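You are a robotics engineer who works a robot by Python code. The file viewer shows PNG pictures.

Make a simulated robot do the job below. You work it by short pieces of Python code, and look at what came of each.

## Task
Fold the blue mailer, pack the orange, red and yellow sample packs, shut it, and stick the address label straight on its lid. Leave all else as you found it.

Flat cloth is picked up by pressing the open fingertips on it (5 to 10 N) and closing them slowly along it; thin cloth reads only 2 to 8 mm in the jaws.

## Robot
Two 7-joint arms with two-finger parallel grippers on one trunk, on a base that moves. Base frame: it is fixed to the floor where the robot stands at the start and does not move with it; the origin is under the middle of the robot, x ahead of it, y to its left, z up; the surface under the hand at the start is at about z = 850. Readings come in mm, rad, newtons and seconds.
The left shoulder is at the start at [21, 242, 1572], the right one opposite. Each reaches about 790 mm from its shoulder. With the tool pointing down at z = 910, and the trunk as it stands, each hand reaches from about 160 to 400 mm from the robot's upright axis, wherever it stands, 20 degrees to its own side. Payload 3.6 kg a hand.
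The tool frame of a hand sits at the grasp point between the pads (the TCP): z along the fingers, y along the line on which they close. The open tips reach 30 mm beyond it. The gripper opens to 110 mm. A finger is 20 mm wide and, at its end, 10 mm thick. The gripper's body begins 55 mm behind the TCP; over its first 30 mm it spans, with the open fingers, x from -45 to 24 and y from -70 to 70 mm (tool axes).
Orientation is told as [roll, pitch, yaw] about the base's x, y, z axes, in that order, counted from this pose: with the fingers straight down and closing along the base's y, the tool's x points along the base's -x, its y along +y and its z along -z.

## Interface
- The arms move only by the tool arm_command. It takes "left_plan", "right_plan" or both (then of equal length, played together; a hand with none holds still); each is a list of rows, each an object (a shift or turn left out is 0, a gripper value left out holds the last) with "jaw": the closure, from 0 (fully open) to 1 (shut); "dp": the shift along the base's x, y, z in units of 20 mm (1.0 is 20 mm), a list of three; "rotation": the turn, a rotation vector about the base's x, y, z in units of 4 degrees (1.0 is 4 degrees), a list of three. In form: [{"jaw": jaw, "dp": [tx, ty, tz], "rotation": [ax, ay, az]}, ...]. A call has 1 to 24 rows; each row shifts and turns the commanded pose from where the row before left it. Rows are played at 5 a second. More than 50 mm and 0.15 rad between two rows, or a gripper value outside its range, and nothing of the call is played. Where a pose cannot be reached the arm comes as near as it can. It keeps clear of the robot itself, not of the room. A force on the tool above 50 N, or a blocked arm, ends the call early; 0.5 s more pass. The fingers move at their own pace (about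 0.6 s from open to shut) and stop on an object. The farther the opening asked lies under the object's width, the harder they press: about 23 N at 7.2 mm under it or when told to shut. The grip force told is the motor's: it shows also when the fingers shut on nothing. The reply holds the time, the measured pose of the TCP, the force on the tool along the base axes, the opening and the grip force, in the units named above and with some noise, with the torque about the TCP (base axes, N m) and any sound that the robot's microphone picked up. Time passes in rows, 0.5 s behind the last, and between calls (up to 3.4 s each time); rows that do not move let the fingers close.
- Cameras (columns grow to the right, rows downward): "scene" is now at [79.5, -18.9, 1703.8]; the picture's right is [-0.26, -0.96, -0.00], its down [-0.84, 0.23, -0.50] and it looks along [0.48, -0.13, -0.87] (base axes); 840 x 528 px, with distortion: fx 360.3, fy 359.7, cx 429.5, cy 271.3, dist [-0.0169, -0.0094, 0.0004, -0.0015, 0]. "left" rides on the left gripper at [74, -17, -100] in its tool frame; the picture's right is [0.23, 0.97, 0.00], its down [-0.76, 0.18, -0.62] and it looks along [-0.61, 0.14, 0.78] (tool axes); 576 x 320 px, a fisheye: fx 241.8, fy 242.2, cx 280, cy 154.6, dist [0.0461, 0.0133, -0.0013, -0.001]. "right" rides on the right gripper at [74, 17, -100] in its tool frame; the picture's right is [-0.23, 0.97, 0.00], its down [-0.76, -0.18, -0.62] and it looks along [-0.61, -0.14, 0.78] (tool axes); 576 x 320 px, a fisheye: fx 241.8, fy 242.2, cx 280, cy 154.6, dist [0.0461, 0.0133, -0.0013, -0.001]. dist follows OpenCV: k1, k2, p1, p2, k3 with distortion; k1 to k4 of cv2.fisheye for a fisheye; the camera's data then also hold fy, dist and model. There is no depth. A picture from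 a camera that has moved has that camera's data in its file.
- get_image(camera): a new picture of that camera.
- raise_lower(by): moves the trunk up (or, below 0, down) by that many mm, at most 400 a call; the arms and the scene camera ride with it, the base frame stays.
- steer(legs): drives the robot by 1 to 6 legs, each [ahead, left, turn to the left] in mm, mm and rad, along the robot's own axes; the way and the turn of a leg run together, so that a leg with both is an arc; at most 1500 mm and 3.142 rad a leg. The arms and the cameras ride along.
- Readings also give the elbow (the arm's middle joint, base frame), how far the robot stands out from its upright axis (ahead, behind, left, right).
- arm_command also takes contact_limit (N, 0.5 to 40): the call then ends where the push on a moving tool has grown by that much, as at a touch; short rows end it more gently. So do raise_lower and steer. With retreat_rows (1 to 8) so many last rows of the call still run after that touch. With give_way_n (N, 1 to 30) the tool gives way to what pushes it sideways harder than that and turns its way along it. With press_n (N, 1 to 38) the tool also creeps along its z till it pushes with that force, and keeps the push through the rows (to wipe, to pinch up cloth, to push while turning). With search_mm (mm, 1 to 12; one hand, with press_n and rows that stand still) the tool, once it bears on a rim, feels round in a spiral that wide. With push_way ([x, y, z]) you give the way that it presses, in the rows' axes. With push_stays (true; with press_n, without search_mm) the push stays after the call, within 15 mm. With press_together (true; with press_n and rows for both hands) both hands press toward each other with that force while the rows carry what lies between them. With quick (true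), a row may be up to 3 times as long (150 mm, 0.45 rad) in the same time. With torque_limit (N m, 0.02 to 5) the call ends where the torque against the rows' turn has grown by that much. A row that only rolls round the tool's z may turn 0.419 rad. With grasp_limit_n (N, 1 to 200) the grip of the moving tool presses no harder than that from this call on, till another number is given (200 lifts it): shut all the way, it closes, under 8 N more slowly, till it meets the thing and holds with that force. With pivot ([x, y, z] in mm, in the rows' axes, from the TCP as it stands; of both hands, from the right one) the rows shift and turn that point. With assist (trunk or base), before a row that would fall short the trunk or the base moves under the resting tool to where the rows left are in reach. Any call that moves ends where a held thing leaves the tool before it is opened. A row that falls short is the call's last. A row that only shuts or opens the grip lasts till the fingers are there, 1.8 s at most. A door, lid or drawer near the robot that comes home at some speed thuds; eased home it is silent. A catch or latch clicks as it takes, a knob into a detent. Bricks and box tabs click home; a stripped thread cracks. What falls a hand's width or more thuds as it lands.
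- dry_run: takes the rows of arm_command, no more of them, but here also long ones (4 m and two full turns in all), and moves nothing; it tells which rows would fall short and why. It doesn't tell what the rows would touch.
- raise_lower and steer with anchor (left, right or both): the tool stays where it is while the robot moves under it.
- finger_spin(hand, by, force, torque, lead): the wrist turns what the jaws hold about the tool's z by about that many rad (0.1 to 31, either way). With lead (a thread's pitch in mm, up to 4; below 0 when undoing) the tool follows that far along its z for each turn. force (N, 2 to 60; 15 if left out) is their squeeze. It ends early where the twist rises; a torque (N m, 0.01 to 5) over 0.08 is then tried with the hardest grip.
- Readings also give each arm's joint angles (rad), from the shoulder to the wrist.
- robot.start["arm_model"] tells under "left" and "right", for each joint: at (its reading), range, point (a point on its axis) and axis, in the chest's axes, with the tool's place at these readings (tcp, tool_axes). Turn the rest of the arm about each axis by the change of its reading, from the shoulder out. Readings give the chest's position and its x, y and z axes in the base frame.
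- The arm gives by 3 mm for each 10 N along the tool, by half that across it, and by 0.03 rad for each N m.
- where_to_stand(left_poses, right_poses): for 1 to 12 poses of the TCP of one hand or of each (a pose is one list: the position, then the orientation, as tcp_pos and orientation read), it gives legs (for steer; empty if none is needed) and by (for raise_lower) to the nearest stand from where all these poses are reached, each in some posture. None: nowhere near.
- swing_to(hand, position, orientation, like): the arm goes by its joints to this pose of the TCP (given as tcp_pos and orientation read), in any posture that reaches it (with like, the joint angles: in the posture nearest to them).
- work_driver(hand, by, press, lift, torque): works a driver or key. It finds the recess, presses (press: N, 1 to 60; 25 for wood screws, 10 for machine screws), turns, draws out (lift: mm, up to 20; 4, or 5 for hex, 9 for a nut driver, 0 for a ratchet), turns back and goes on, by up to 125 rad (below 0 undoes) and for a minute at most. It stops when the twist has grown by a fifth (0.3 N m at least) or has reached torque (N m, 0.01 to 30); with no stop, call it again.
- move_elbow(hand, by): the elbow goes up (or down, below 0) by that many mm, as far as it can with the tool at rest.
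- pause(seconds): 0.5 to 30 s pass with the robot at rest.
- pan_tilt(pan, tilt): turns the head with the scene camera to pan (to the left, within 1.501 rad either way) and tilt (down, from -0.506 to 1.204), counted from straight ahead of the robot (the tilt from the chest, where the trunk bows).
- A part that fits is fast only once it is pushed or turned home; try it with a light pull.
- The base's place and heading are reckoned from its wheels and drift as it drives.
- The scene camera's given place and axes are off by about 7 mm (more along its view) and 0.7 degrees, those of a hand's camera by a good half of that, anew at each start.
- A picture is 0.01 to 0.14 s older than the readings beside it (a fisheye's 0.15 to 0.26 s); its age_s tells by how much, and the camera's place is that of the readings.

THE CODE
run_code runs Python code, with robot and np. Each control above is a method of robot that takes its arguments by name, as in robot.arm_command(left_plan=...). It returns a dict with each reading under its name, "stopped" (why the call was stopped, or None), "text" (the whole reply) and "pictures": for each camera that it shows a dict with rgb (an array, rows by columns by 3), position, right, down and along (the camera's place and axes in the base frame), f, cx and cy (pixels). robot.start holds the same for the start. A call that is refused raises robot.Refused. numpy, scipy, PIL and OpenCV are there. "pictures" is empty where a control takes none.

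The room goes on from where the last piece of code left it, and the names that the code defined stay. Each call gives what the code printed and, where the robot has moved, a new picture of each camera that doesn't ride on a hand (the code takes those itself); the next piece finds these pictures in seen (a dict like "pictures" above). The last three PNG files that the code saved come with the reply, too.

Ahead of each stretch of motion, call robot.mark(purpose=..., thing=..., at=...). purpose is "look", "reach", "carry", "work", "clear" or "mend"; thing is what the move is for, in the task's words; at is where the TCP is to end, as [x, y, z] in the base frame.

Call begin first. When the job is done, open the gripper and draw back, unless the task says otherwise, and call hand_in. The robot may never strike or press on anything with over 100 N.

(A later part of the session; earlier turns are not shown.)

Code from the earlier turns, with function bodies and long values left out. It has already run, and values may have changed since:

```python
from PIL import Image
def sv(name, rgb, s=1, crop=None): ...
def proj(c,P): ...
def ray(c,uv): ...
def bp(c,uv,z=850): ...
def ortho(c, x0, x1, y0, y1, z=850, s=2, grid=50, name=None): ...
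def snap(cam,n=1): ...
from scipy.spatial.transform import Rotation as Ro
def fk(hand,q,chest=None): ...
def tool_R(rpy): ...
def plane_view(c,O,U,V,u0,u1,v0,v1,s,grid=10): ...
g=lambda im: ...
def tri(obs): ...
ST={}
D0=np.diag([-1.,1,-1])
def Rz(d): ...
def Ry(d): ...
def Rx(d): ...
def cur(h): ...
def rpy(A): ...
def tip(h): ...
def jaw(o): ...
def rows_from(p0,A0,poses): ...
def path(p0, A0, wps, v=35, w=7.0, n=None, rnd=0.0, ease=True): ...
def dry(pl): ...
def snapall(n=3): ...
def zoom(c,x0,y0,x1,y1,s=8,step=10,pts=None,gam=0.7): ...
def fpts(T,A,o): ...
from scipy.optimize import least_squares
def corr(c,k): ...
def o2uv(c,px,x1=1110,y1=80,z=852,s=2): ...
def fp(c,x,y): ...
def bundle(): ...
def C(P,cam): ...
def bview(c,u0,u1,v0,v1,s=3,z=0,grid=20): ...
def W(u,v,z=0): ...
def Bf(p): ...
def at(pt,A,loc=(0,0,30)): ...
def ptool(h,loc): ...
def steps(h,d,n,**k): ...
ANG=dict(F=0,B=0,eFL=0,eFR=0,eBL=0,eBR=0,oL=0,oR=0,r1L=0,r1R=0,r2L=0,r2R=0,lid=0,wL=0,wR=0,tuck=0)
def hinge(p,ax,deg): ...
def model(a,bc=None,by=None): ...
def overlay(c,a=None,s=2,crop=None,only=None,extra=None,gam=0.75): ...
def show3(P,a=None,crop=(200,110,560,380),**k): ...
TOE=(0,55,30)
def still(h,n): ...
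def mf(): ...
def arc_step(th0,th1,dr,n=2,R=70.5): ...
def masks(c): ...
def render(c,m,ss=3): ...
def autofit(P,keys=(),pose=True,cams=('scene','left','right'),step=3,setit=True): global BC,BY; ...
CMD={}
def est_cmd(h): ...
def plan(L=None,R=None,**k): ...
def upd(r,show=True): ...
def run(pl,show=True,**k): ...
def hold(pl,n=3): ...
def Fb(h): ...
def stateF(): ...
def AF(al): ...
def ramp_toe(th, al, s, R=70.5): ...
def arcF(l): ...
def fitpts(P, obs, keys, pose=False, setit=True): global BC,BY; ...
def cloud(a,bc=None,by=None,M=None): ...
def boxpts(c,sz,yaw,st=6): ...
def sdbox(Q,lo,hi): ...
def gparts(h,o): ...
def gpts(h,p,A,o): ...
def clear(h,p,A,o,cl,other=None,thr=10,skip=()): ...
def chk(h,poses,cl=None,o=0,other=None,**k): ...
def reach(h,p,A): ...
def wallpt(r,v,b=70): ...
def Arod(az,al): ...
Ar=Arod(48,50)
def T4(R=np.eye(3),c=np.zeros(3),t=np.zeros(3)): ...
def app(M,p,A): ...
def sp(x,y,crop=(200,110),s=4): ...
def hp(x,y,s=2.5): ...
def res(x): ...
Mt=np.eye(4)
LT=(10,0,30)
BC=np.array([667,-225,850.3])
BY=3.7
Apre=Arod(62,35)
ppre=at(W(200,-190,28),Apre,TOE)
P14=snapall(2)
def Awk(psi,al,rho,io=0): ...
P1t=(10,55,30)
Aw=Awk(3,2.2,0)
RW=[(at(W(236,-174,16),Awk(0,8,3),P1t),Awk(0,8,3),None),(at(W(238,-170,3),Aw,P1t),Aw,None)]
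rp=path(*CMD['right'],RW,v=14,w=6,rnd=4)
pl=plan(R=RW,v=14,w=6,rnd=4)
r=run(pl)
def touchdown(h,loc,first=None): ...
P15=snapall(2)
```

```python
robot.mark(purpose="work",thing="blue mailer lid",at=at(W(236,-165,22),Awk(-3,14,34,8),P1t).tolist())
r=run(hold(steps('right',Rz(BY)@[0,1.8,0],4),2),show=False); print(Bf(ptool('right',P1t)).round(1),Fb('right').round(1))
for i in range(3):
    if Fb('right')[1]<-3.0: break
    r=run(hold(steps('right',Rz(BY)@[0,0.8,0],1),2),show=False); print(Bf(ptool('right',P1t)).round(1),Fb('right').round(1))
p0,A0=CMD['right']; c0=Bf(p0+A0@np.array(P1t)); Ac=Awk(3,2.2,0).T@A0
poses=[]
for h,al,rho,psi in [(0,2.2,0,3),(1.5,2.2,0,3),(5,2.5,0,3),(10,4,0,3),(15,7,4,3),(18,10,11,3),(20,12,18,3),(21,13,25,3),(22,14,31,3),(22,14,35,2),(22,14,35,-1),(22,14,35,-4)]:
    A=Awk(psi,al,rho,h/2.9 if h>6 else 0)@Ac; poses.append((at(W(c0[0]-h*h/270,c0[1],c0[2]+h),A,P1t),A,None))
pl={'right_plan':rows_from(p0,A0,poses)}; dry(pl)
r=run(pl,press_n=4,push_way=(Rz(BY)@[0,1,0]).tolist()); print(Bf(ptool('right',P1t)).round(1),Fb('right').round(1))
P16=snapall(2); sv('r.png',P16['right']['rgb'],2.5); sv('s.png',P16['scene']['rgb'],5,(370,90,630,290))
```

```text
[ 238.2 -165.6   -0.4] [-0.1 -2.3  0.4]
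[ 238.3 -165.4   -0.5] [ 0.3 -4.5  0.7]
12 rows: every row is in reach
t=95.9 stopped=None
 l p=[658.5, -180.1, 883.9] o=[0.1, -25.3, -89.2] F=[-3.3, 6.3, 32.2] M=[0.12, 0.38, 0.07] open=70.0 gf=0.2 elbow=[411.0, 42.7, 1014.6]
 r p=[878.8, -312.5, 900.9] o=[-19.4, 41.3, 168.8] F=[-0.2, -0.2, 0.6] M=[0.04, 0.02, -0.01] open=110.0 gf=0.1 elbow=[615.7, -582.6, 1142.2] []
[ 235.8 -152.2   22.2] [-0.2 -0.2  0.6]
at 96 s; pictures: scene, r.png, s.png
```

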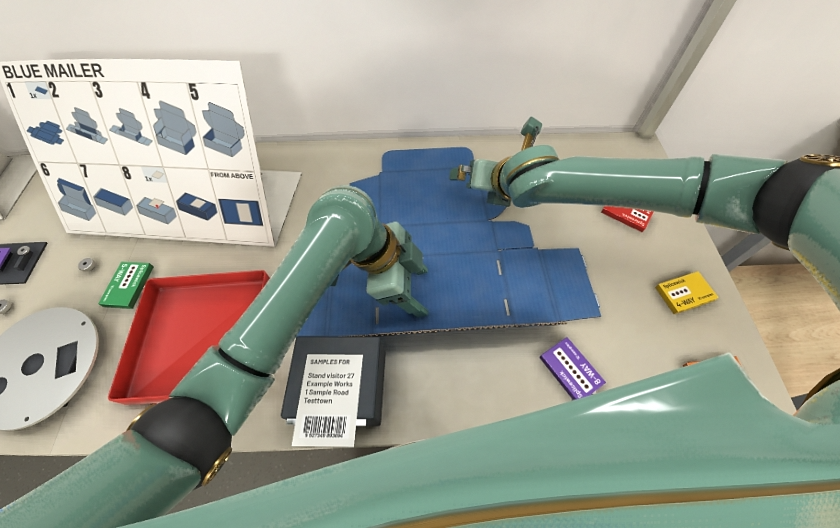

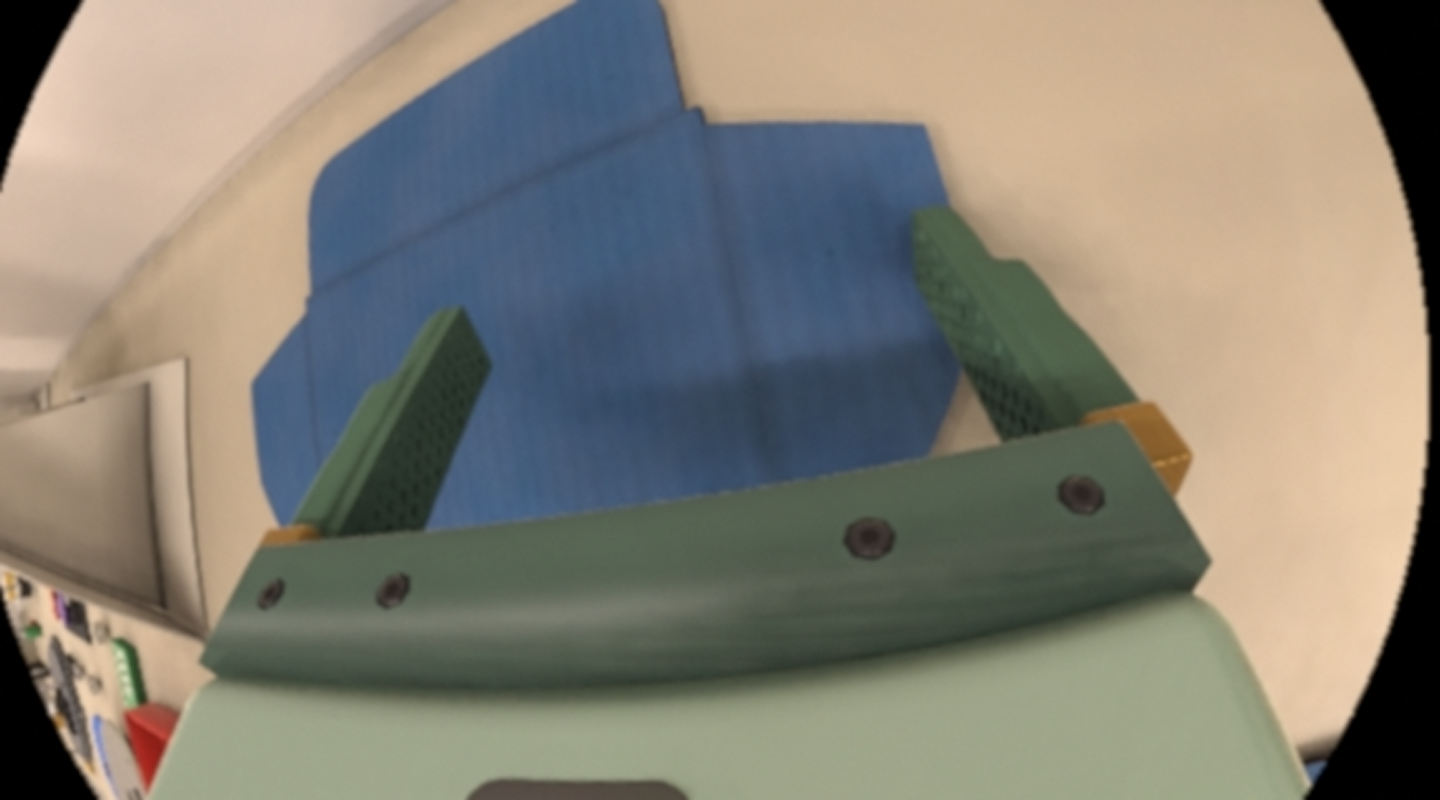

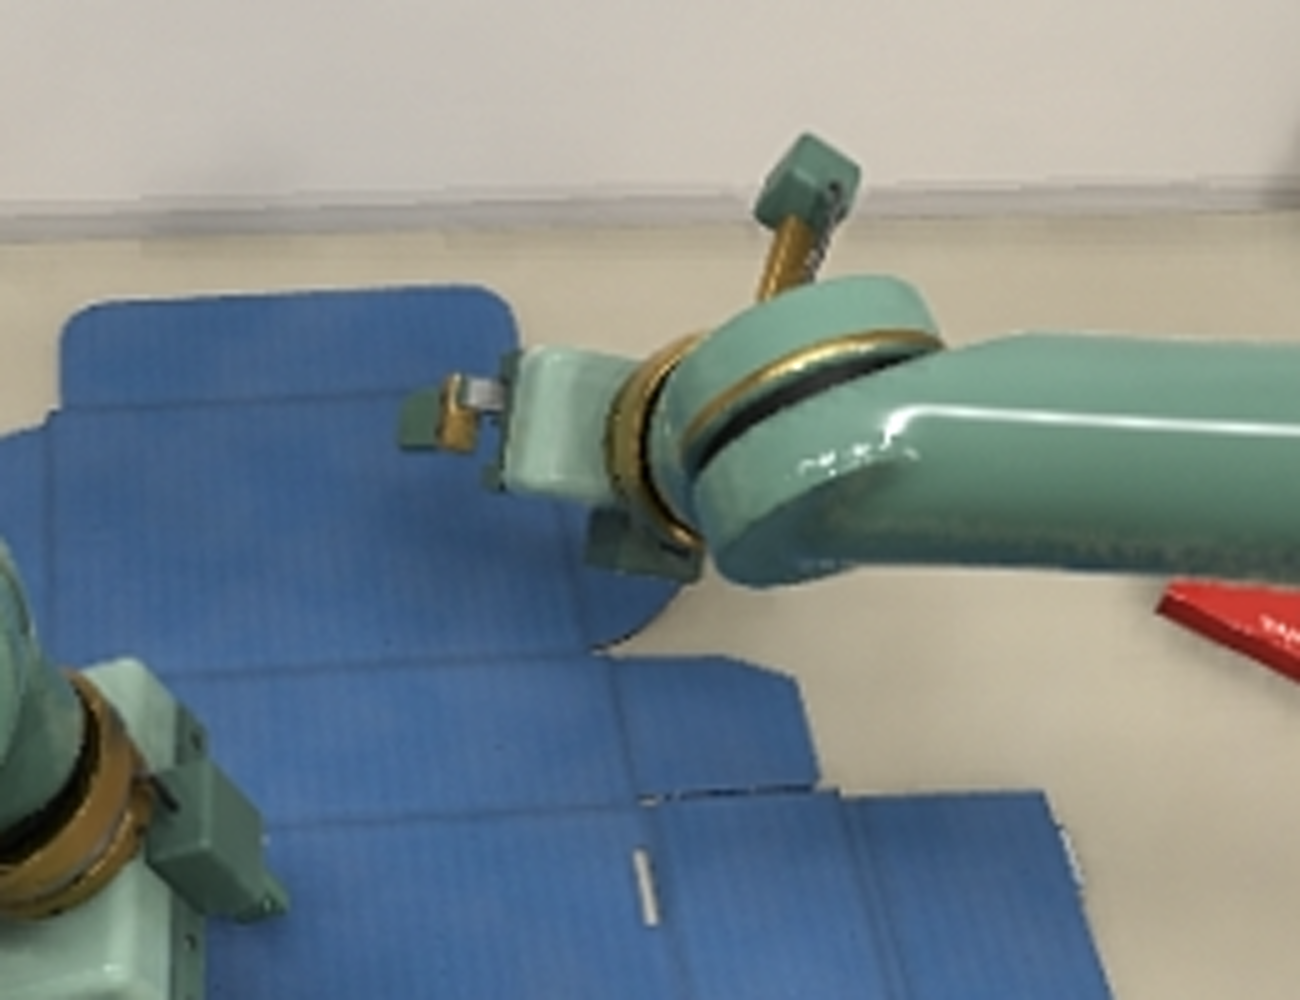

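```python
autofit(P16,cams=('scene','right'))
Aw=Awk(3,2.2,0)
RW=[(at(W(236,-172,24),Awk(0,10,28),P1t),Awk(0,10,28),None),(at(W(238,-171,10),Awk(3,3,3),P1t),Awk(3,3,3),None),(at(W(238,-169,2.5),Aw,P1t),Aw,None)]
rp=path(*CMD['right'],RW,v=14,w=7,rnd=3); chk('right',rp,o=110,thr=2); pl=plan(R=RW,v=14,w=7,rnd=3); dry(pl)
assert not any(clear('right',p,A,110,cloud(ANG),thr=0.5) for p,A,o in rp)
robot.mark(purpose="mend",thing="blue mailer lid",at=RW[-1][0].tolist())
r=run(pl,show=False); print(Bf(ptool('right',P1t)))
touchdown('right',P1t)
robot.mark(purpose="work",thing="blue mailer lid",at=at(W(236,-165,22),Awk(-3,26,30,8),P1t).tolist())
v0=Bf(ptool('right',P1t))[1]
r=run(hold(steps('right',Rz(BY)@[0,(-164.5-v0)/3,0],3),2),show=False); print(Bf(ptool('right',P1t)).round(1),Fb('right').round(1))
for i in range(3):
    if Fb('right')[1]<-4.0: break
    r=run(hold(steps('right',Rz(BY)@[0,min(2,(5+Fb('right')[1])*0.4),0],1),2),show=False); print(Bf(ptool('right',P1t)).round(1),Fb('right').round(1))
p0,A0=CMD['right']; c0=Bf(p0+A0@np.array(P1t)); Ac=Awk(3,2.2,0).T@A0
prev=np.array([0,2.2,0,3.]); dv=0; pics=[]
def stage(tg,n,ddv):
    global prev,dv
    poses=[]
    for s in np.linspace(0,1,n+1)[1:]:
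        h,al,rho,psi=prev+s*(np.array(tg)-prev)
        A=Awk(psi,al,rho,max(0,h-6)/2.3)@Ac; poses.append((at(W(c0[0]-h*h/270,c0[1]+dv+ddv*min(1,2*s),c0[2]+h),A,P1t),A,None))
    prev=np.array(tg,float); dv+=ddv
    r=run(hold({'right_plan':rows_from(*CMD['right'],poses)},2),show=False); print(tg,Bf(ptool('right',P1t)).round(1),Fb('right').round(1),ST['right_moment'],ST['left_moment'])
    pics.append(zoom(snap('right'),320,50,420,150,4))
for tg,n in [((8,2.5,0,3),3),((16,8,5,3),3),((20,13,14,3),3),((22,18,24,3),3)]:
    N=-Fb('right')[1]
    if N<1.5: break
    stage(tg,n,float(np.clip((5.2-N)*0.35,-0.5,1.2)))
Image.fromarray(np.hstack(pics)).save('r.png')
```

```text
fit [ 663.8 -225.3  850.3] 4.29 {} 2754
8 rows: every row is in reach
[ 239.6103085  -170.27151111    1.87784189]
td [ 239.2 -170.4    0.3] [ 0.2  0.  -0.1]
td [ 238.3 -171.3   -0.3] [0.9 0.2 1.5]
[ 237.7 -165.     0.5] [ 0.  -3.   0.4]
[ 237.7 -165.     0.4] [-0.7 -4.   0.9]
[ 237.8 -164.9    0.4] [-1.2 -3.7  0.8]
[ 237.9 -164.9    0.4] [-1.3 -4.8  1.7]
(8, 2.5, 0, 3) [ 238.8 -164.5    8. ] [ 2.1 -5.4 -0.1] [-0.16, -0.08, 0.04] [0.12, 0.37, 0.09]
(16, 8, 5, 3) [ 235.3 -160.5   14.5] [-0.7 -0.2  0.6] [0.0, 0.02, -0.01] [0.08, 0.34, 0.15]
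at 106 s; pictures: scene, r.png
```

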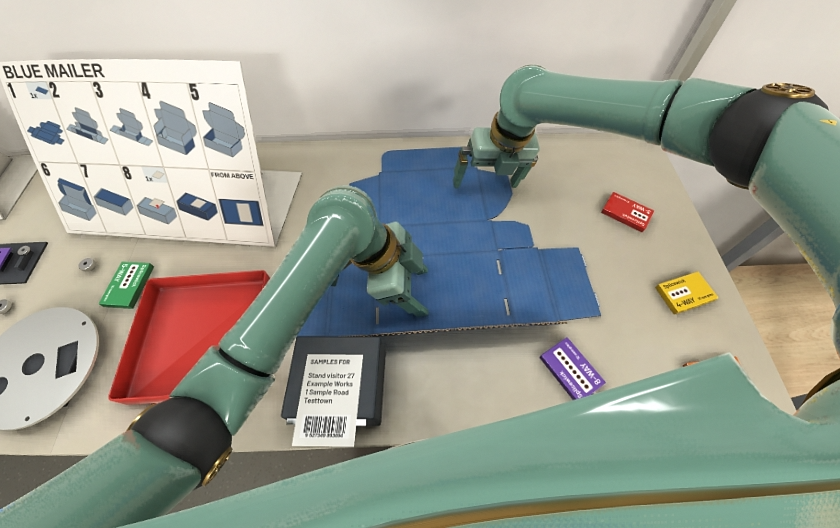

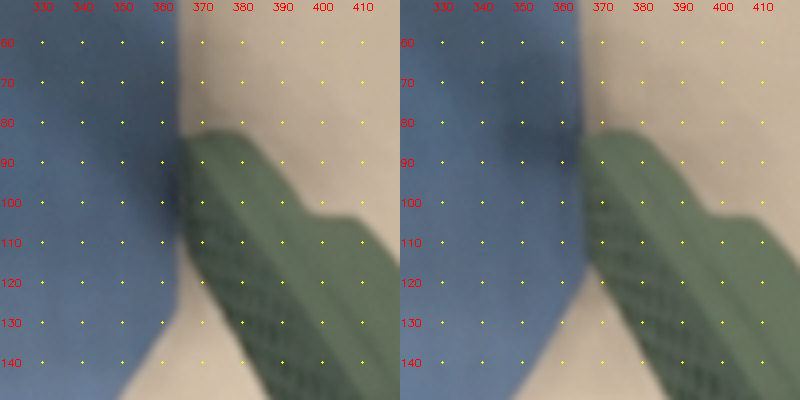

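```python
Pq=snapall(2); autofit(Pq,cams=('scene','right'))
def safe(h,poses,cl=None,o=0,other=None,thr=1.0,skip=()):
    cl=cl if cl is not None else cloud(ANG); ok=True
    for i,(p,A,oo) in enumerate(poses):
        o=o if oo is None else oo; c=clear(h,p,A,o,cl[i] if isinstance(cl,list) else cl,other[i] if isinstance(other,list) else other,thr=thr,skip=skip)
        if c: print(' ',h,i,c); ok=False
    return ok
def Awing(M,chi=15):
    z=np.array([np.sin(np.radians(chi)),np.cos(np.radians(chi)),0]); y=np.array([0,0,-1.]); return M[:3,:3]@np.array([np.cross(y,z),y,z]).T
def wingpose(M,loc=(243,-134,1.3),chi=15):
    A=Awing(M,chi); return at((M@np.r_[loc,1])[:3],A),A
BC1=np.array([673,-236,850.3])
Mt1=Mt.copy(); Mt1[:3,:3]=Rz(0.6)@Mt[:3,:3]; Mt1[:3,3]=Mt[:3,3]+[6,6,0]
a=dict(ANG); a['wR']=11; model(a,np.zeros(3),0); Mw=Mt1@model.TM['wR']; pw,Aw=wingpose(Mw); print(pw,Aw.round(2),reach('right',pw,Aw))
pwait=pw-62*Aw[:,2]
pm,Am=cur('left'); Apin=Rz(BY)@Ry(-20)@Rz(-90)@D0; Amid=Rz(BY)@Rx(-12)@Ry(-8)@Rz(-90)@D0
LW=[(pm+[0,0,28],Am,70),(at(W(-40,36,95),Amid),Amid,36),(at(wallpt(88,32),Apin),Apin,36)]
RW=[(at(W(225,-205,45),Awk(0,30,8),TOE),Awk(0,30,8),50),(pwait,Aw,50)]
pl=plan(L=LW,R=RW,v=25,rnd=12); dry(pl); n=len(pl['left_plan'])
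lp=path(*CMD['left'],LW,v=25,rnd=12,n=n); rp=path(*CMD['right'],RW,v=25,rnd=12,n=n)
ok=safe('left',lp[2:],o=70,thr=4)&safe('right',rp,o=110,thr=4)
if ok:
    robot.mark(purpose="mend",thing="blue mailer front wall",at=at(wallpt(36,32),Apin).tolist())
    r=run(pl)
    P17=snapall(2); show3(P17,crop=(270,110,630,380))
```

```text
fit [ 663.2 -224.9  850.3] 4.45 {} 3497
[ 906.09941511 -390.39374871  913.82509779] [[ 0.97 -0.04  0.24]
 [-0.24 -0.34  0.91]
 [ 0.05 -0.94 -0.34]] 589.5798883493533
11 rows: left hand would fall short: row 11 (row 11: the arm would meet the robot's body; short by 10.0 mm and 0.035 rad; the last pose is in reach with the trunk moved by 50.0 mm; with assist the robot looks for a place from which the rows are in reach)
t=108.8 stopped=None
 l p=[557.0, -198.0, 961.1] o=[17.4, -1.7, -85.6] F=[0.2, 0.7, 0.2] M=[0.03, 0.0, -0.01] open=35.8 gf=0.1 elbow=[410.0, 49.3, 1015.2]
 r p=[893.4, -446.6, 936.5] o=[-69.7, 2.5, 166.3] F=[-0.1, 0.3, -0.1] M=[0.03, -0.02, 0.02] open=50.1 gf=0.0 elbow=[575.9, -598.9, 1106.9] ["left hand out of reach, approached as far as the arm can: row 11 (row 11: the arm would meet the robot's body; short by 10.0 mm and 0.035 rad)"]
at 109 s; pictures: scene, s.png, l.png, r.png
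```

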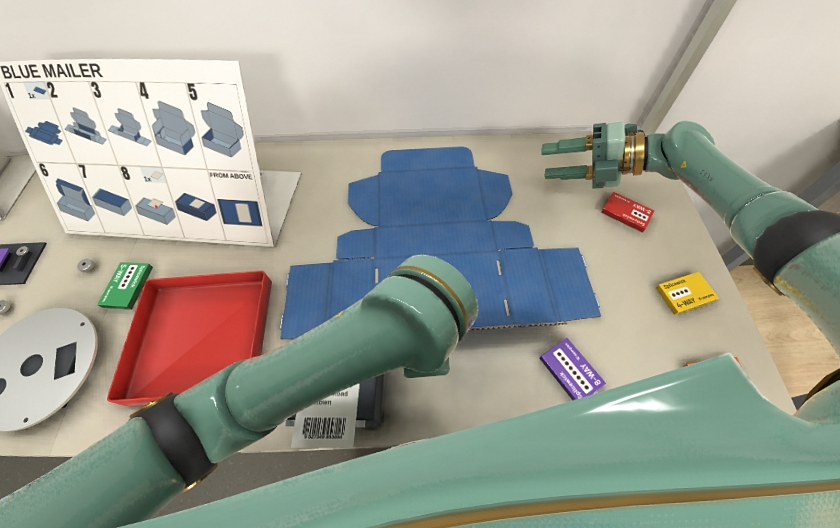

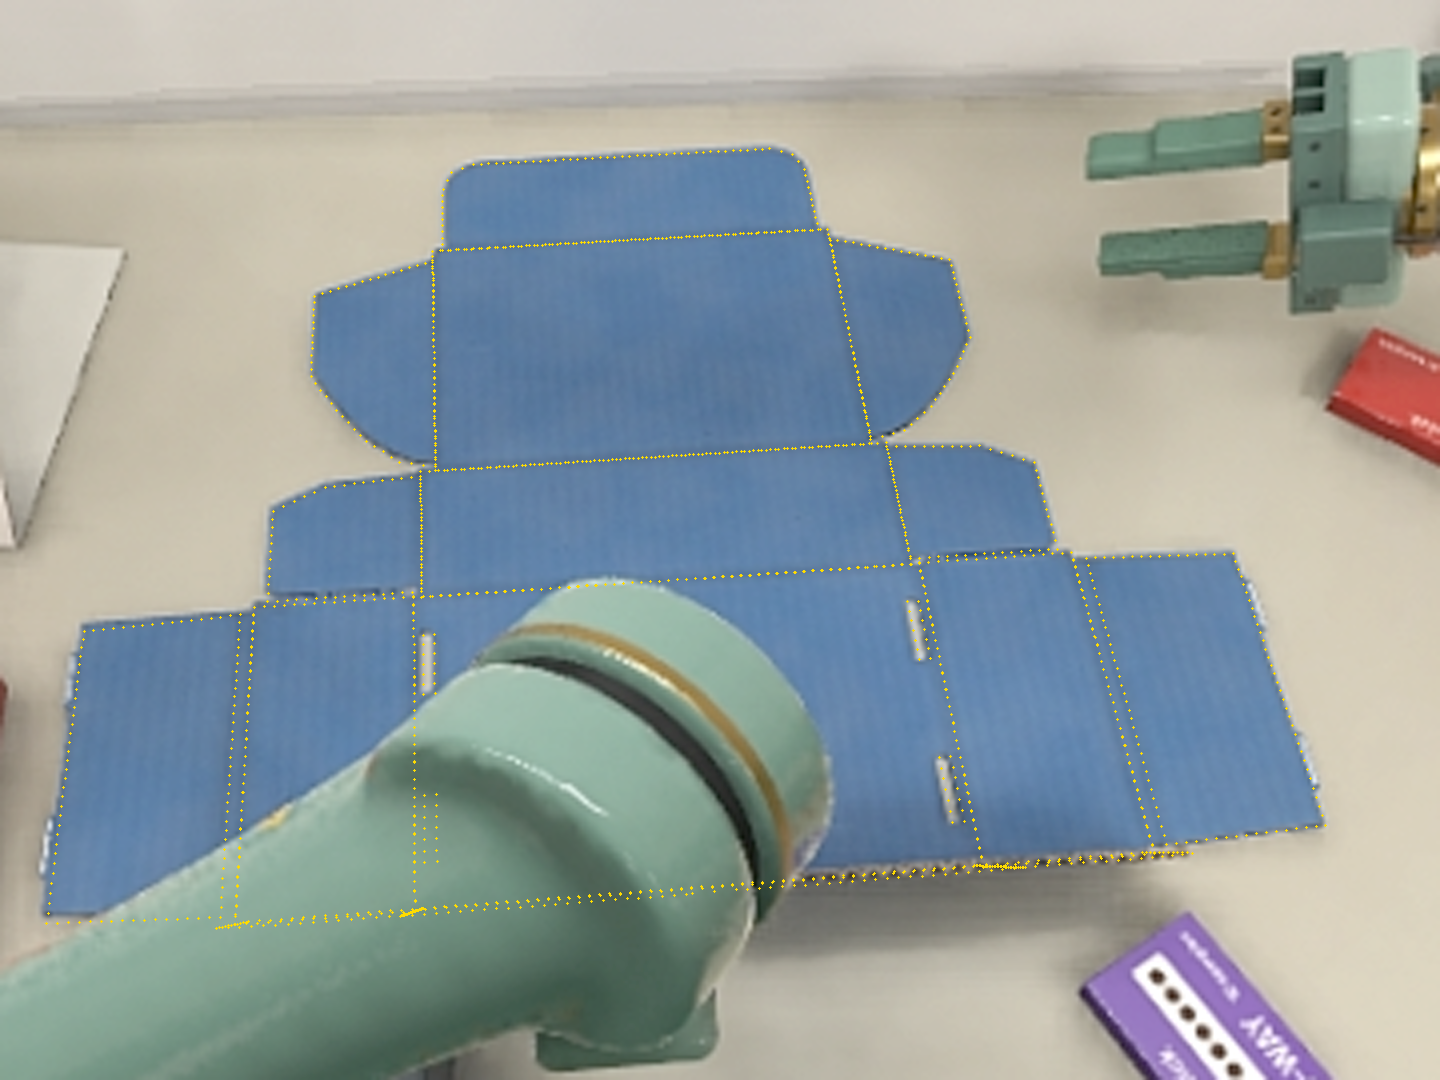

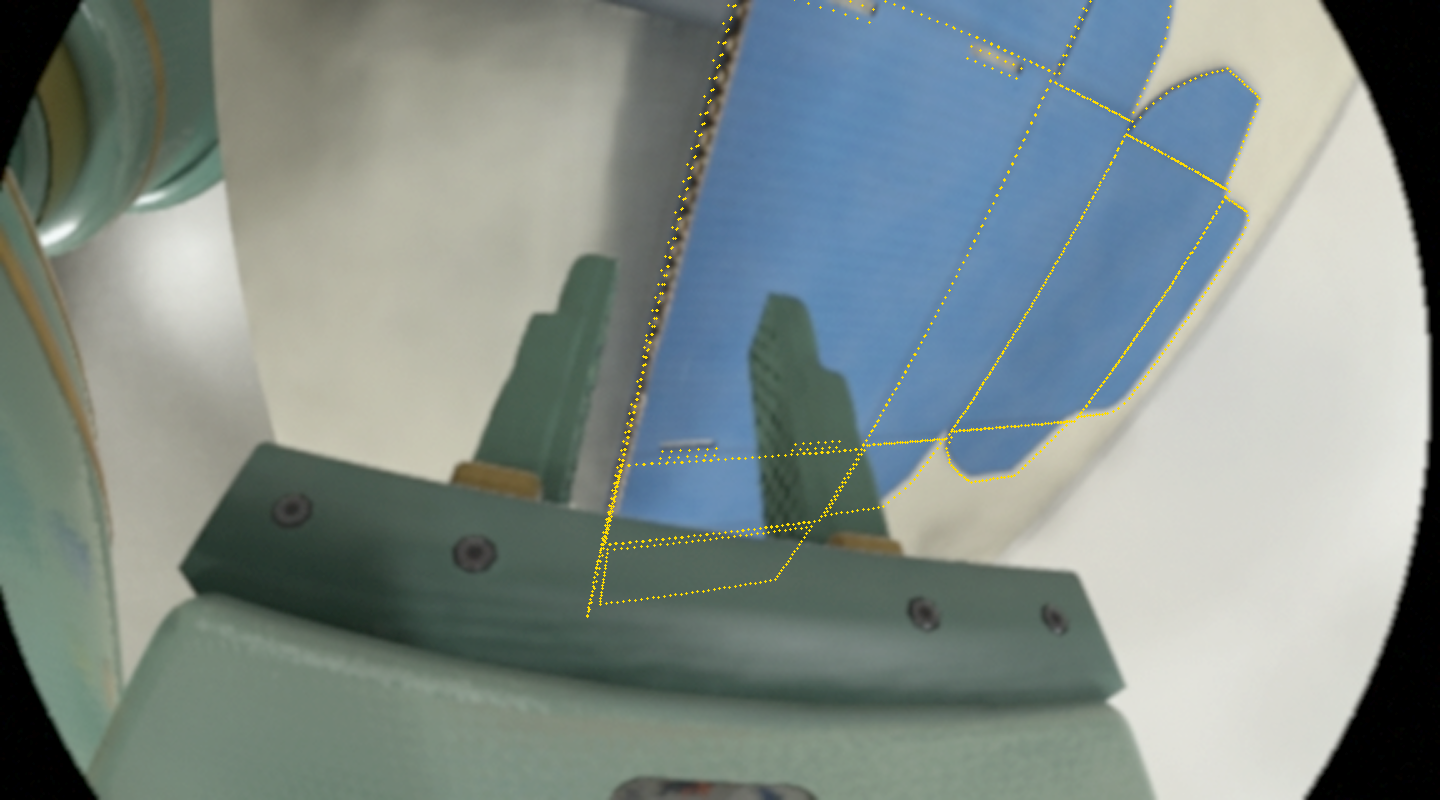

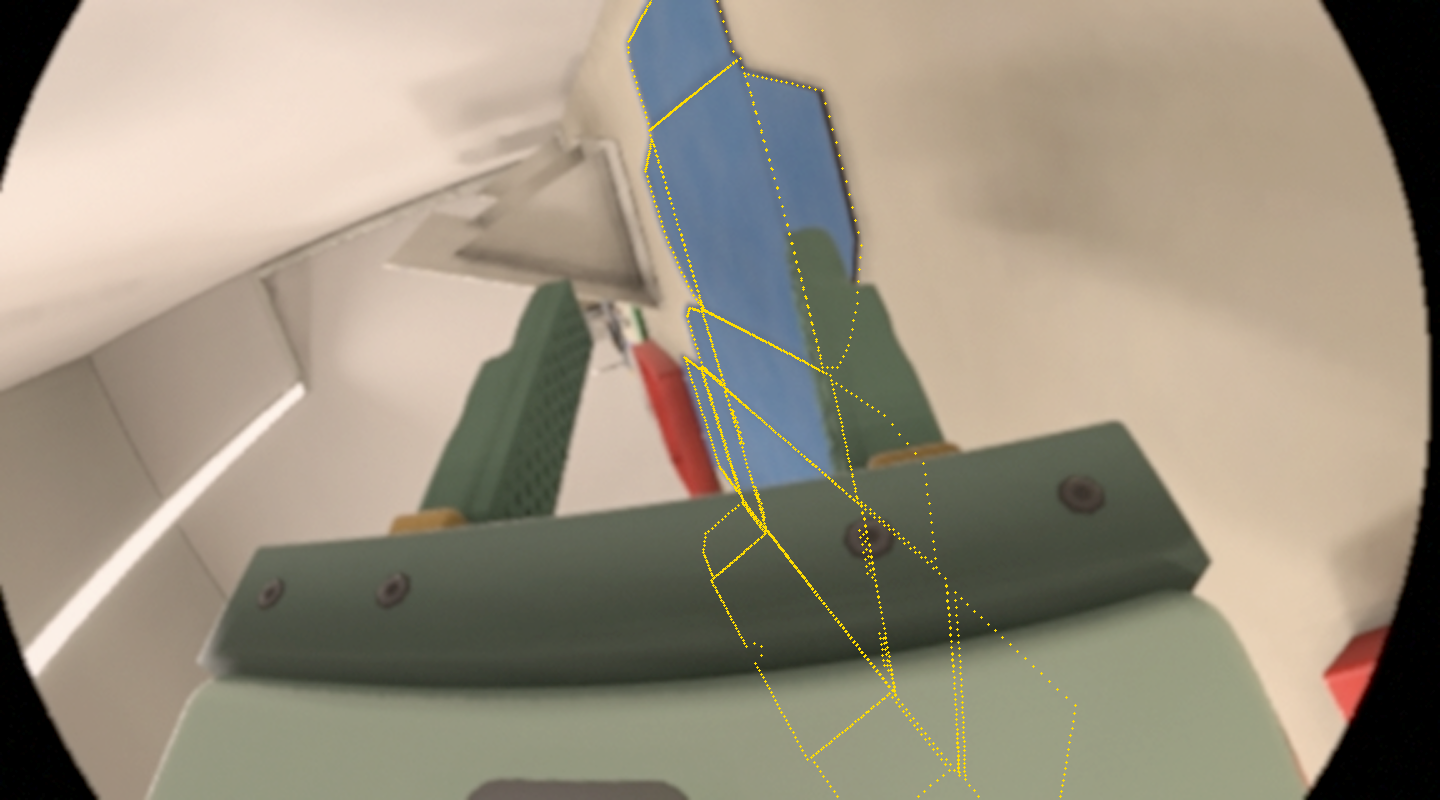

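```python
def dry(pl):
    n=len(next(iter(pl.values())))
    if n>24:
        k_=int(np.ceil(n/24))
        pl={k:[{'dp':np.sum([r.get('dp',[0,0,0]) for r in v[i:i+k_]],0).tolist(),'rotation':(np.degrees(Ro.from_matrix(np.linalg.multi_dot([np.eye(3)]+[Ro.from_rotvec(np.radians(np.array(r.get('rotation',[0,0,0]),float)*4)).as_matrix() for r in v[i:i+k_][::-1]])).as_rotvec())/4).tolist()} for i in range(0,n,k_)] for k,v in pl.items()}
    t=robot.dry_run(**pl)['text']; print(n,'rows:',t); return 'every row is in reach' in t
fitpts(P17,[('left',hp(737,20),'F',(-144.5,-100),(-144.5,100)),('left',hp(686,200),'F',(-144.5,-100),(-144.5,100)),('left',hp(652,340),'F',(-144.5,-100),(-144.5,100))],['F'])
b=ANG['F']; Apin=Rz(BY)@Ry(-(90-b)+1)@Rz(-90)@D0
pg=at(wallpt(36,32,b)-Rz(BY)@[0.5,0,0],Apin)
BC1=np.array([673,-236,850.3]); Mmove=T4(Rz(-BY),BC,BC1-BC); Mroll=T4(Rx(-10.5),BC1+[0,262,0])
p1,A1=app(Mmove,pg,Apin); p2,A2=app(Mroll@Mmove,pg,Apin); print(pg,p1,p2)
pl=plan(L=[(pg+Apin[:,2]*-30,Apin,30),(pg,Apin,30)],v=16,rnd=6); pl2={'left_plan':rows_from(pg,Apin,path(pg,Apin,[(p2,A2,None)],v=11,w=2.5))}
assert dry({'left_plan':pl['left_plan']+pl2['left_plan']})
pl['left_plan']+=[{'jaw':1.0}]
r=run(pl); assert not r['bad']
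robot.mark(purpose="carry",thing="blue mailer",at=p2.tolist())
r=run(plan(L=[(p2,A2,None)],v=11,w=2.5))
BC,BY=BC1,0.0
P18=snapall(2)
def showM(P,M,a=None,crop=(270,110,630,380)):
    ex={n+'_':(np.c_[Q,np.ones(len(Q))]@M.T)[:,:3] for n,Q in model(a or ANG,np.zeros(3),0).items()}
    show3(P,extra=ex,only=list(ex),crop=crop)
showM(P18,Mt1)
```

```text
fit [ 663.2 -224.9  850.3] 4.45 {'F': 70.3} [ 0.9 -0.6 -0.4]
[ 564.27979753 -200.50196595  914.61787333] [ 576.27090235 -204.          914.61787333] [ 576.27090235 -188.42762729  955.45503546]
10 rows: every row is in reach
t=110.9 stopped=None
 l p=[563.1, -201.7, 916.1] o=[19.0, 0.2, -85.5] F=[2.7, -0.6, 2.6] M=[0.11, -0.1, -0.26] open=2.9 gf=23.5 elbow=[403.0, 54.0, 1012.2]
 r p=[893.6, -446.7, 936.3] o=[-69.8, 2.5, 166.3] F=[0.2, -0.1, 1.0] M=[0.0, -0.01, -0.01] open=50.1 gf=0.1 elbow=[575.9, -598.9, 1106.9] []
t=112.4 stopped=None
 l p=[576.2, -187.2, 956.0] o=[18.6, -10.5, -89.8] F=[0.4, -0.3, -0.6] M=[0.16, -0.03, -0.01] open=2.9 gf=23.7 elbow=[412.7, 91.8, 1022.7]
 r p=[893.5, -446.7, 936.4] o=[-69.8, 2.5, 166.3] F=[-0.1, -0.4, -0.2] M=[0.01, -0.01, 0.02] open=50.1 gf=0.0 elbow=[575.9, -598.9, 1106.9] []
at 112 s; pictures: scene, s.png, l.png, r.png
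```

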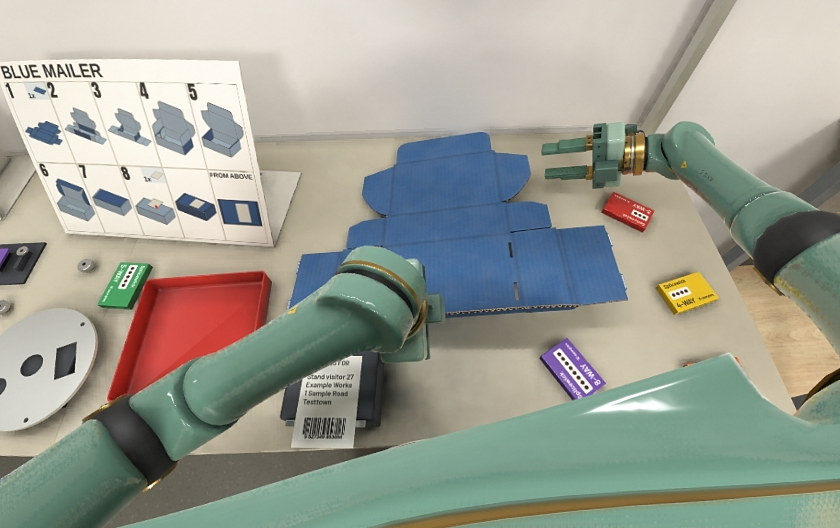

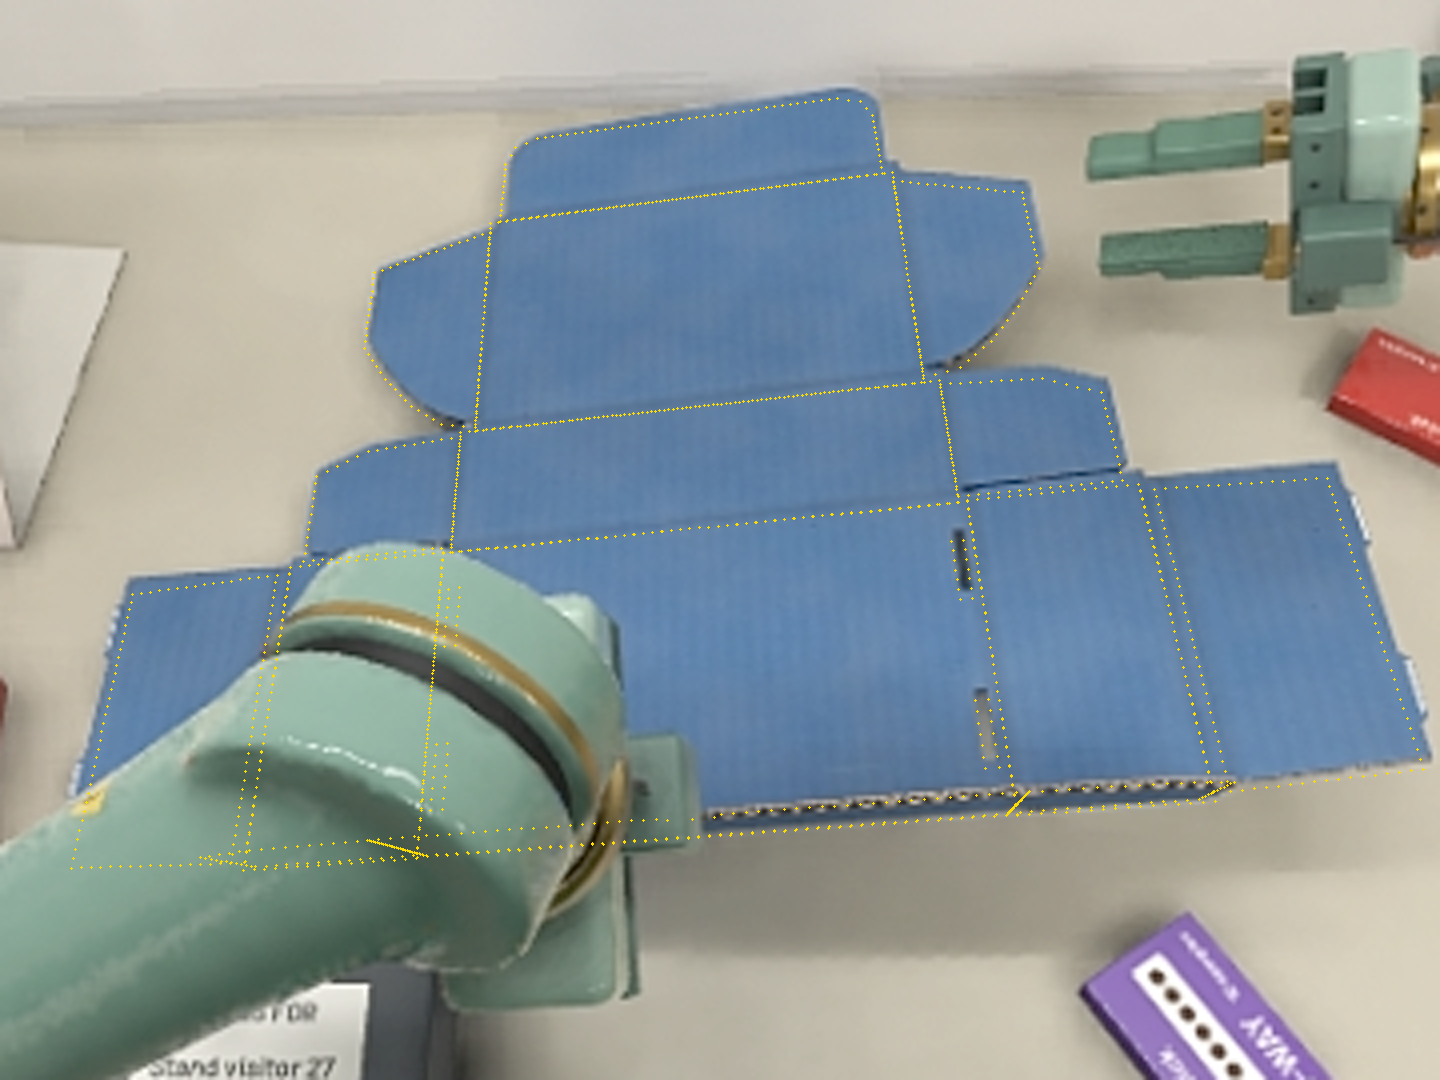

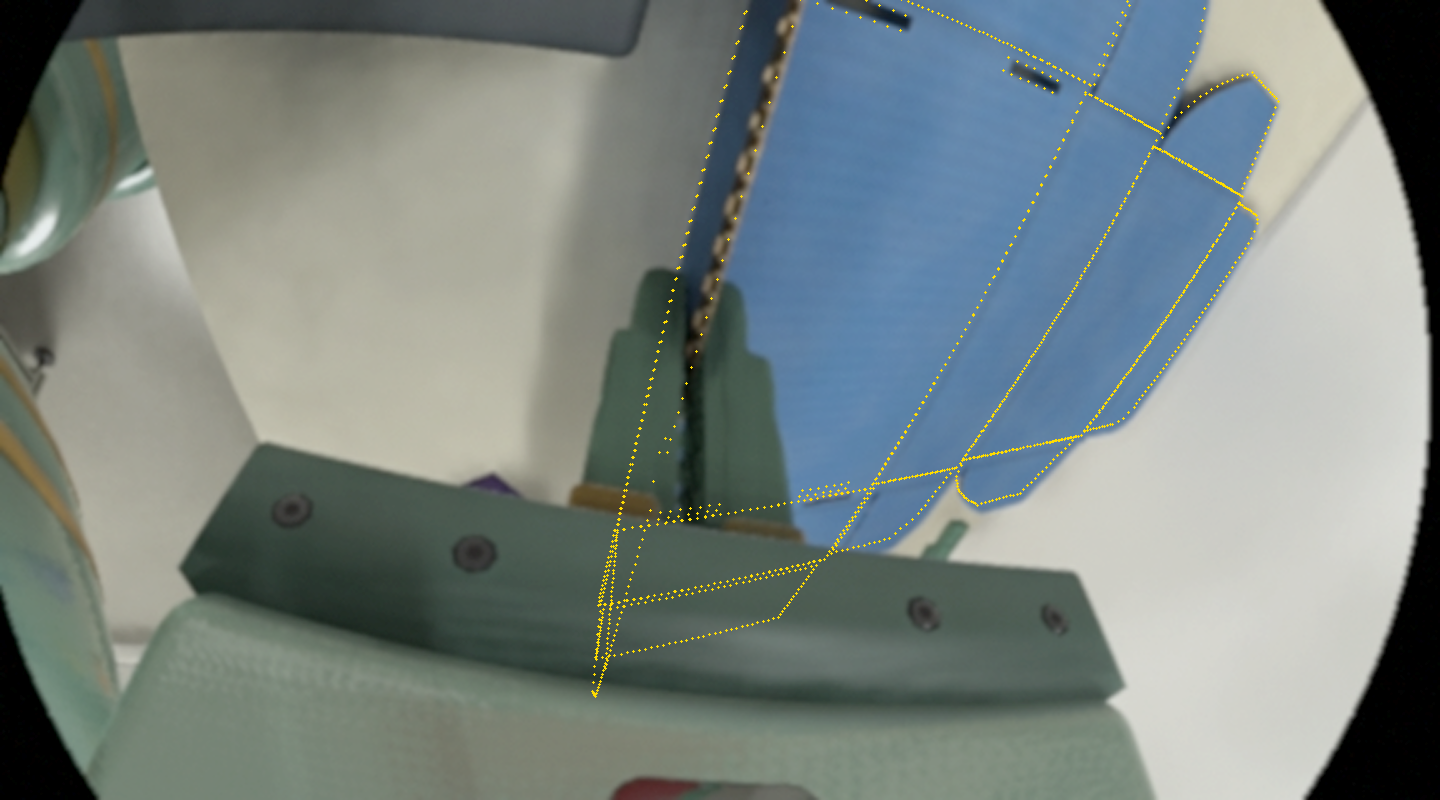

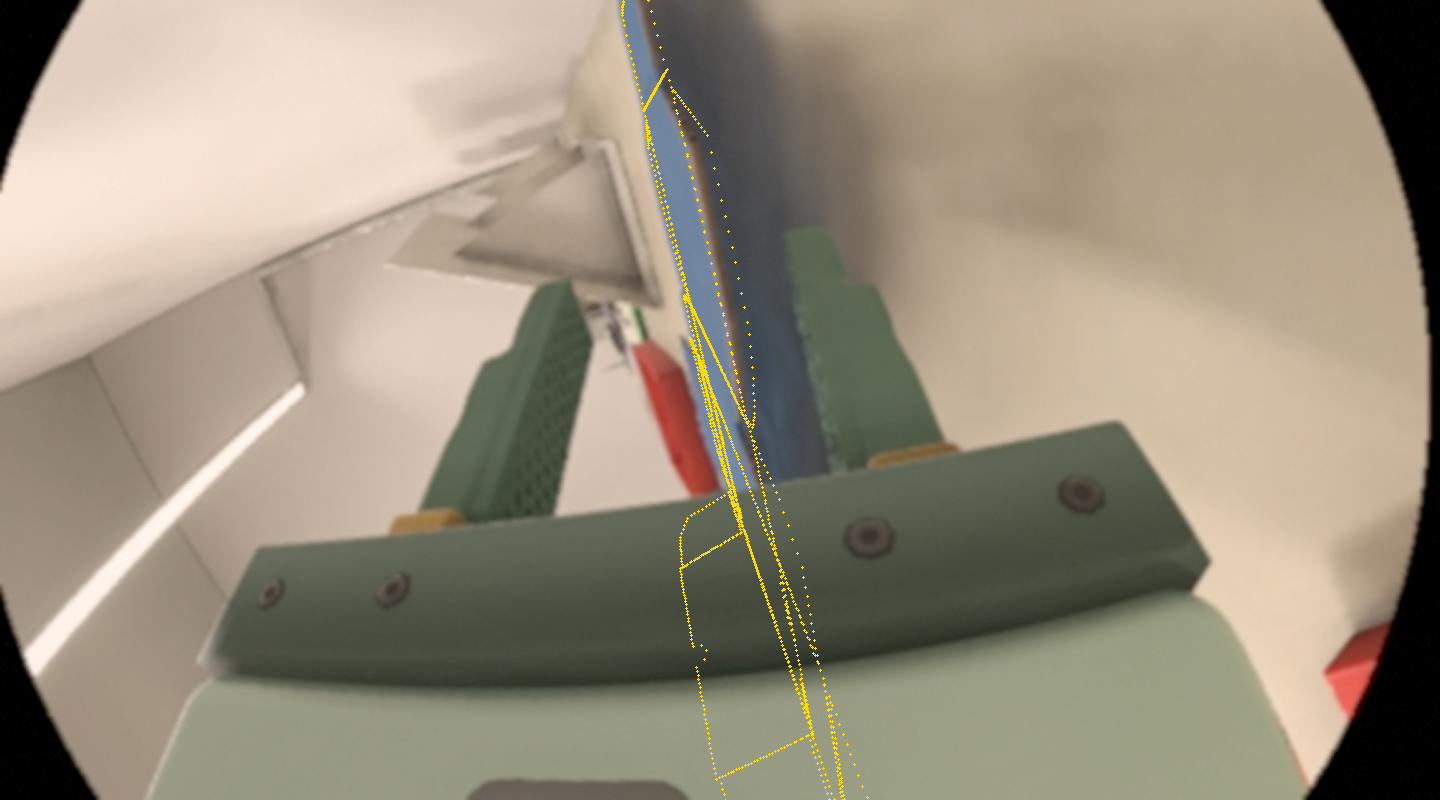

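```python
cr=(270,110)
ob=[('scene',sp(1028,181,cr),(262,-166)),('scene',sp(1044,256,cr),(208,-166)),('right',hp(690,143),(262,-166)),('scene',sp(1336,463,cr),(68,-262)),('scene',sp(1432,758,cr),(-68,-262)),('scene',sp(376,268,cr),(262,166)),('scene',sp(897,162,cr),(289,-105)),('scene',sp(962,560,cr),(39,-109)),('scene',sp(986,724,cr),(-39,-109)),('left',hp(1254,72),(208,166)),('left',hp(1278,103),(262,166)),('left',hp(1037,78),(39,109))]
def fit6(P,ob,x0):
    def res(x):
        R=Ro.from_euler('xyz',x[3:],degrees=True).as_matrix(); return np.concatenate([proj(C(P,c),x[:3]+R@[q[0],q[1],2.5])[0]-uv for c,uv,q in ob])
    s=least_squares(res,x0); print(s.x.round(1),s.fun.round(1)); M=np.eye(4); M[:3,:3]=Ro.from_euler('xyz',s.x[3:],degrees=True).as_matrix(); M[:3,3]=s.x[:3]; return M
Mt2=fit6(P18,ob,[670,-232,890,-10,3,0])
a=dict(ANG); a['wR']=8; model(a,np.zeros(3),0); LOC=(243,-133,1.3); pw,Aw=wingpose(Mt2@model.TM['wR'],LOC); print(pw,reach('right',pw,Aw))
def lidpose(B,lid,w):
    a=dict(ANG); a.update(B=B,lid=lid,wR=w); model(a); return wingpose(model.TM['wR'],LOC)+(a,)
BC=np.array([672,-235,850.3]); BY=0.0
SW1=[(12,7,14),(19,12,10),(28,11,8),(37,10,6),(46,9,4),(55,8,3),(63,8,2),(71,8,1),(78,8,0)]
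SW2=[(45,3,0),(54,4,0),(62,5,0),(70,6,0),(78,7,0),(86,7,-1),(94,7,-2),(102,7,-3),(110,7,-4),(117,8,-5),(124,9,-6),(130,11,-7),(135,13,-8),(139,14,-8)]
AL=Rz(BY)@Rx(-25)@Rz(-90)@D0; H1=at(W(-6,50,2.7),AL,LT); H2=at(W(-25,168,2.7),AL,LT)
for S,H,o in((SW1,H1,70),(SW2,H2,50)):
  for s_ in S:
    p,A,a=lidpose(*s_); cl=cloud(a)
    print(s_,Bf(p).round(),round(reach('right',p,A)),[c for c in clear('right',p,A,3,cl,thr=10) if 'wR' not in c],[c for c in clear('left',H,AL,o,cl,thr=10) if not c.startswith('f')])
```

```text
[ 6.697e+02 -2.317e+02  8.920e+02 -1.010e+01  3.100e+00 -3.000e-01] [-0.7  0.7 -0.5  0.8 -1.  -0.3 -0.6  0.7  0.   0.1  0.2  0.6 -0.6  0.7
  0.2  0.1  0.3  0.2 -0.7  1.1 -0.3  0.1  0.5  0.4]
[ 905.67467514 -390.49733017  916.69549088] 587.3913593755643
(12, 7, 14) [ 224. -160.   59.] 594 ['wrist/red 7', 'body/table -1'] []
(19, 12, 10) [ 214. -161.   80.] 590 ['wrist/red 4'] []
(28, 11, 8) [ 202. -162.   98.] 582 ['wrist/red 9'] []
(37, 10, 6) [ 188. -162.  114.] 574 [] []
(46, 9, 4) [ 172. -162.  129.] 566 [] []
(55, 8, 3) [ 154. -162.  142.] 554 [] []
(63, 8, 2) [ 134. -162.  151.] 543 [] []
(71, 8, 1) [ 114. -162.  158.] 533 [] []
(78, 8, 0) [  96. -162.  161.] 525 [] []
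(45, 3, 0) [ 185. -162.  119.] 588 ['wrist/red 5'] []
(54, 4, 0) [ 164. -162.  136.] 570 [] []
(62, 5, 0) [ 143. -162.  147.] 555 [] []
(70, 6, 0) [ 121. -162.  156.] 540 [] []
(78, 7, 0) [  97. -162.  161.] 525 [] []
(86, 7, -1) [  76. -162.  163.] 516 [] []
(94, 7, -2) [  54. -162.  162.] 507 [] []
(102, 7, -3) [  33. -162.  158.] 499 [] []
(110, 7, -4) [  13. -162.  151.] 491 [] []
(117, 8, -5) [  -5. -162.  142.] 485 [] ['sidebox/wL -2']
(124, 9, -6) [ -23. -162.  131.] 479 [] ['sidebox/wL -9']
(130, 11, -7) [ -37. -161.  119.] 475 [] ['body/wL 7', 'sidebox/wL -9']
(135, 13, -8) [ -48. -161.  107.] 471 [] ['body/wL 7', 'sidebox/wL -2']
(139, 14, -8) [ -56. -161.   97.] 470 [] ['body/wL 7', 'sidebox/wL 9']
at 112 s; pictures: none, as the robot has not moved
```

```python
SW1=[(10,6,24),(19,12,22),(28,11,21),(37,10,19),(46,9,17),(55,8,14),(63,8,11),(71,8,8),(78,8,6)]
SW2=[(48,3,12),(55,4,10),(62,5,8),(70,6,6),(78,7,4),(86,7,2),(94,7,0),(102,7,-2),(110,7,-3),(117,8,-4),(124,9,-5),(130,11,-6),(135,13,-7),(139,14,-7)]
AL2=Rz(BY)@Rx(-16)@Rz(-90)@D0; H2=at(W(-22,207,2.7),AL2,LT)
for S,H,AH,o in((SW1,H1,AL,70),(SW2,H2,AL2,60)):
  for s_ in S:
    p,A,a=lidpose(*s_); cl=cloud(a)
    print(s_,Bf(p).round(),round(reach('right',p,A)),[c for c in clear('right',p,A,3,cl,thr=10) if 'wR' not in c],[c for c in clear('left',H,AH,o,cl,thr=10) if not c.startswith('f')])
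pl=plan(R=[(pw,Aw,40)],v=14); clT=cloud(ANG,np.zeros(3),0,Mt2)
if safe('right',path(*CMD['right'],[(pw,Aw,40)],v=14),cl=clT,thr=4) and dry(pl):
    robot.mark(purpose="reach",thing="blue mailer lid",at=pw.tolist())
    pl['right_plan']+=[{'jaw':1.0}]
    r=run(pl); P19=snapall(1); sv('r.png',P19['right']['rgb'],2)
```

```text
(10, 6, 24) [ 224. -157.   61.] 566 [] []
(19, 12, 22) [ 208. -158.   89.] 543 [] []
(28, 11, 21) [ 194. -158.  108.] 529 [] []
(37, 10, 19) [ 179. -159.  123.] 519 [] []
(46, 9, 17) [ 162. -160.  136.] 512 [] []
(55, 8, 14) [ 144. -160.  146.] 509 [] []
(63, 8, 11) [ 126. -161.  154.] 508 [] []
(71, 8, 8) [ 107. -162.  159.] 508 [] []
(78, 8, 6) [  90. -162.  162.] 505 [] []
(48, 3, 12) [ 170. -161.  132.] 533 [] []
(55, 4, 10) [ 153. -161.  142.] 528 [] []
(62, 5, 8) [ 136. -162.  151.] 523 [] []
(70, 6, 6) [ 115. -162.  157.] 517 [] []
(78, 7, 4) [  93. -162.  162.] 512 [] []
(86, 7, 2) [  73. -162.  163.] 507 [] []
(94, 7, 0) [  52. -162.  161.] 502 [] []
(102, 7, -2) [  32. -162.  157.] 497 [] []
(110, 7, -3) [  12. -162.  151.] 490 [] []
(117, 8, -4) [  -6. -162.  142.] 484 [] []
(124, 9, -5) [ -23. -162.  131.] 479 [] []
(130, 11, -6) [ -38. -162.  118.] 476 [] []
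(135, 13, -7) [ -49. -161.  106.] 472 [] []
(139, 14, -7) [ -57. -161.   96.] 472 [] []
5 rows: every row is in reach
t=115.1 stopped=None
 l p=[576.2, -187.5, 956.2] o=[18.7, -10.4, -89.8] F=[0.6, -1.6, -0.1] M=[0.15, -0.06, -0.05] open=2.9 gf=23.4 elbow=[410.3, 89.2, 1022.8]
 r p=[903.4, -391.3, 914.9] o=[-71.8, 1.9, 165.3] F=[-1.3, 0.8, 0.6] M=[0.08, 0.0, -0.09] open=2.1 gf=23.5 elbow=[587.8, -546.1, 1082.8] []
at 115 s; pictures: scene, r.png
```

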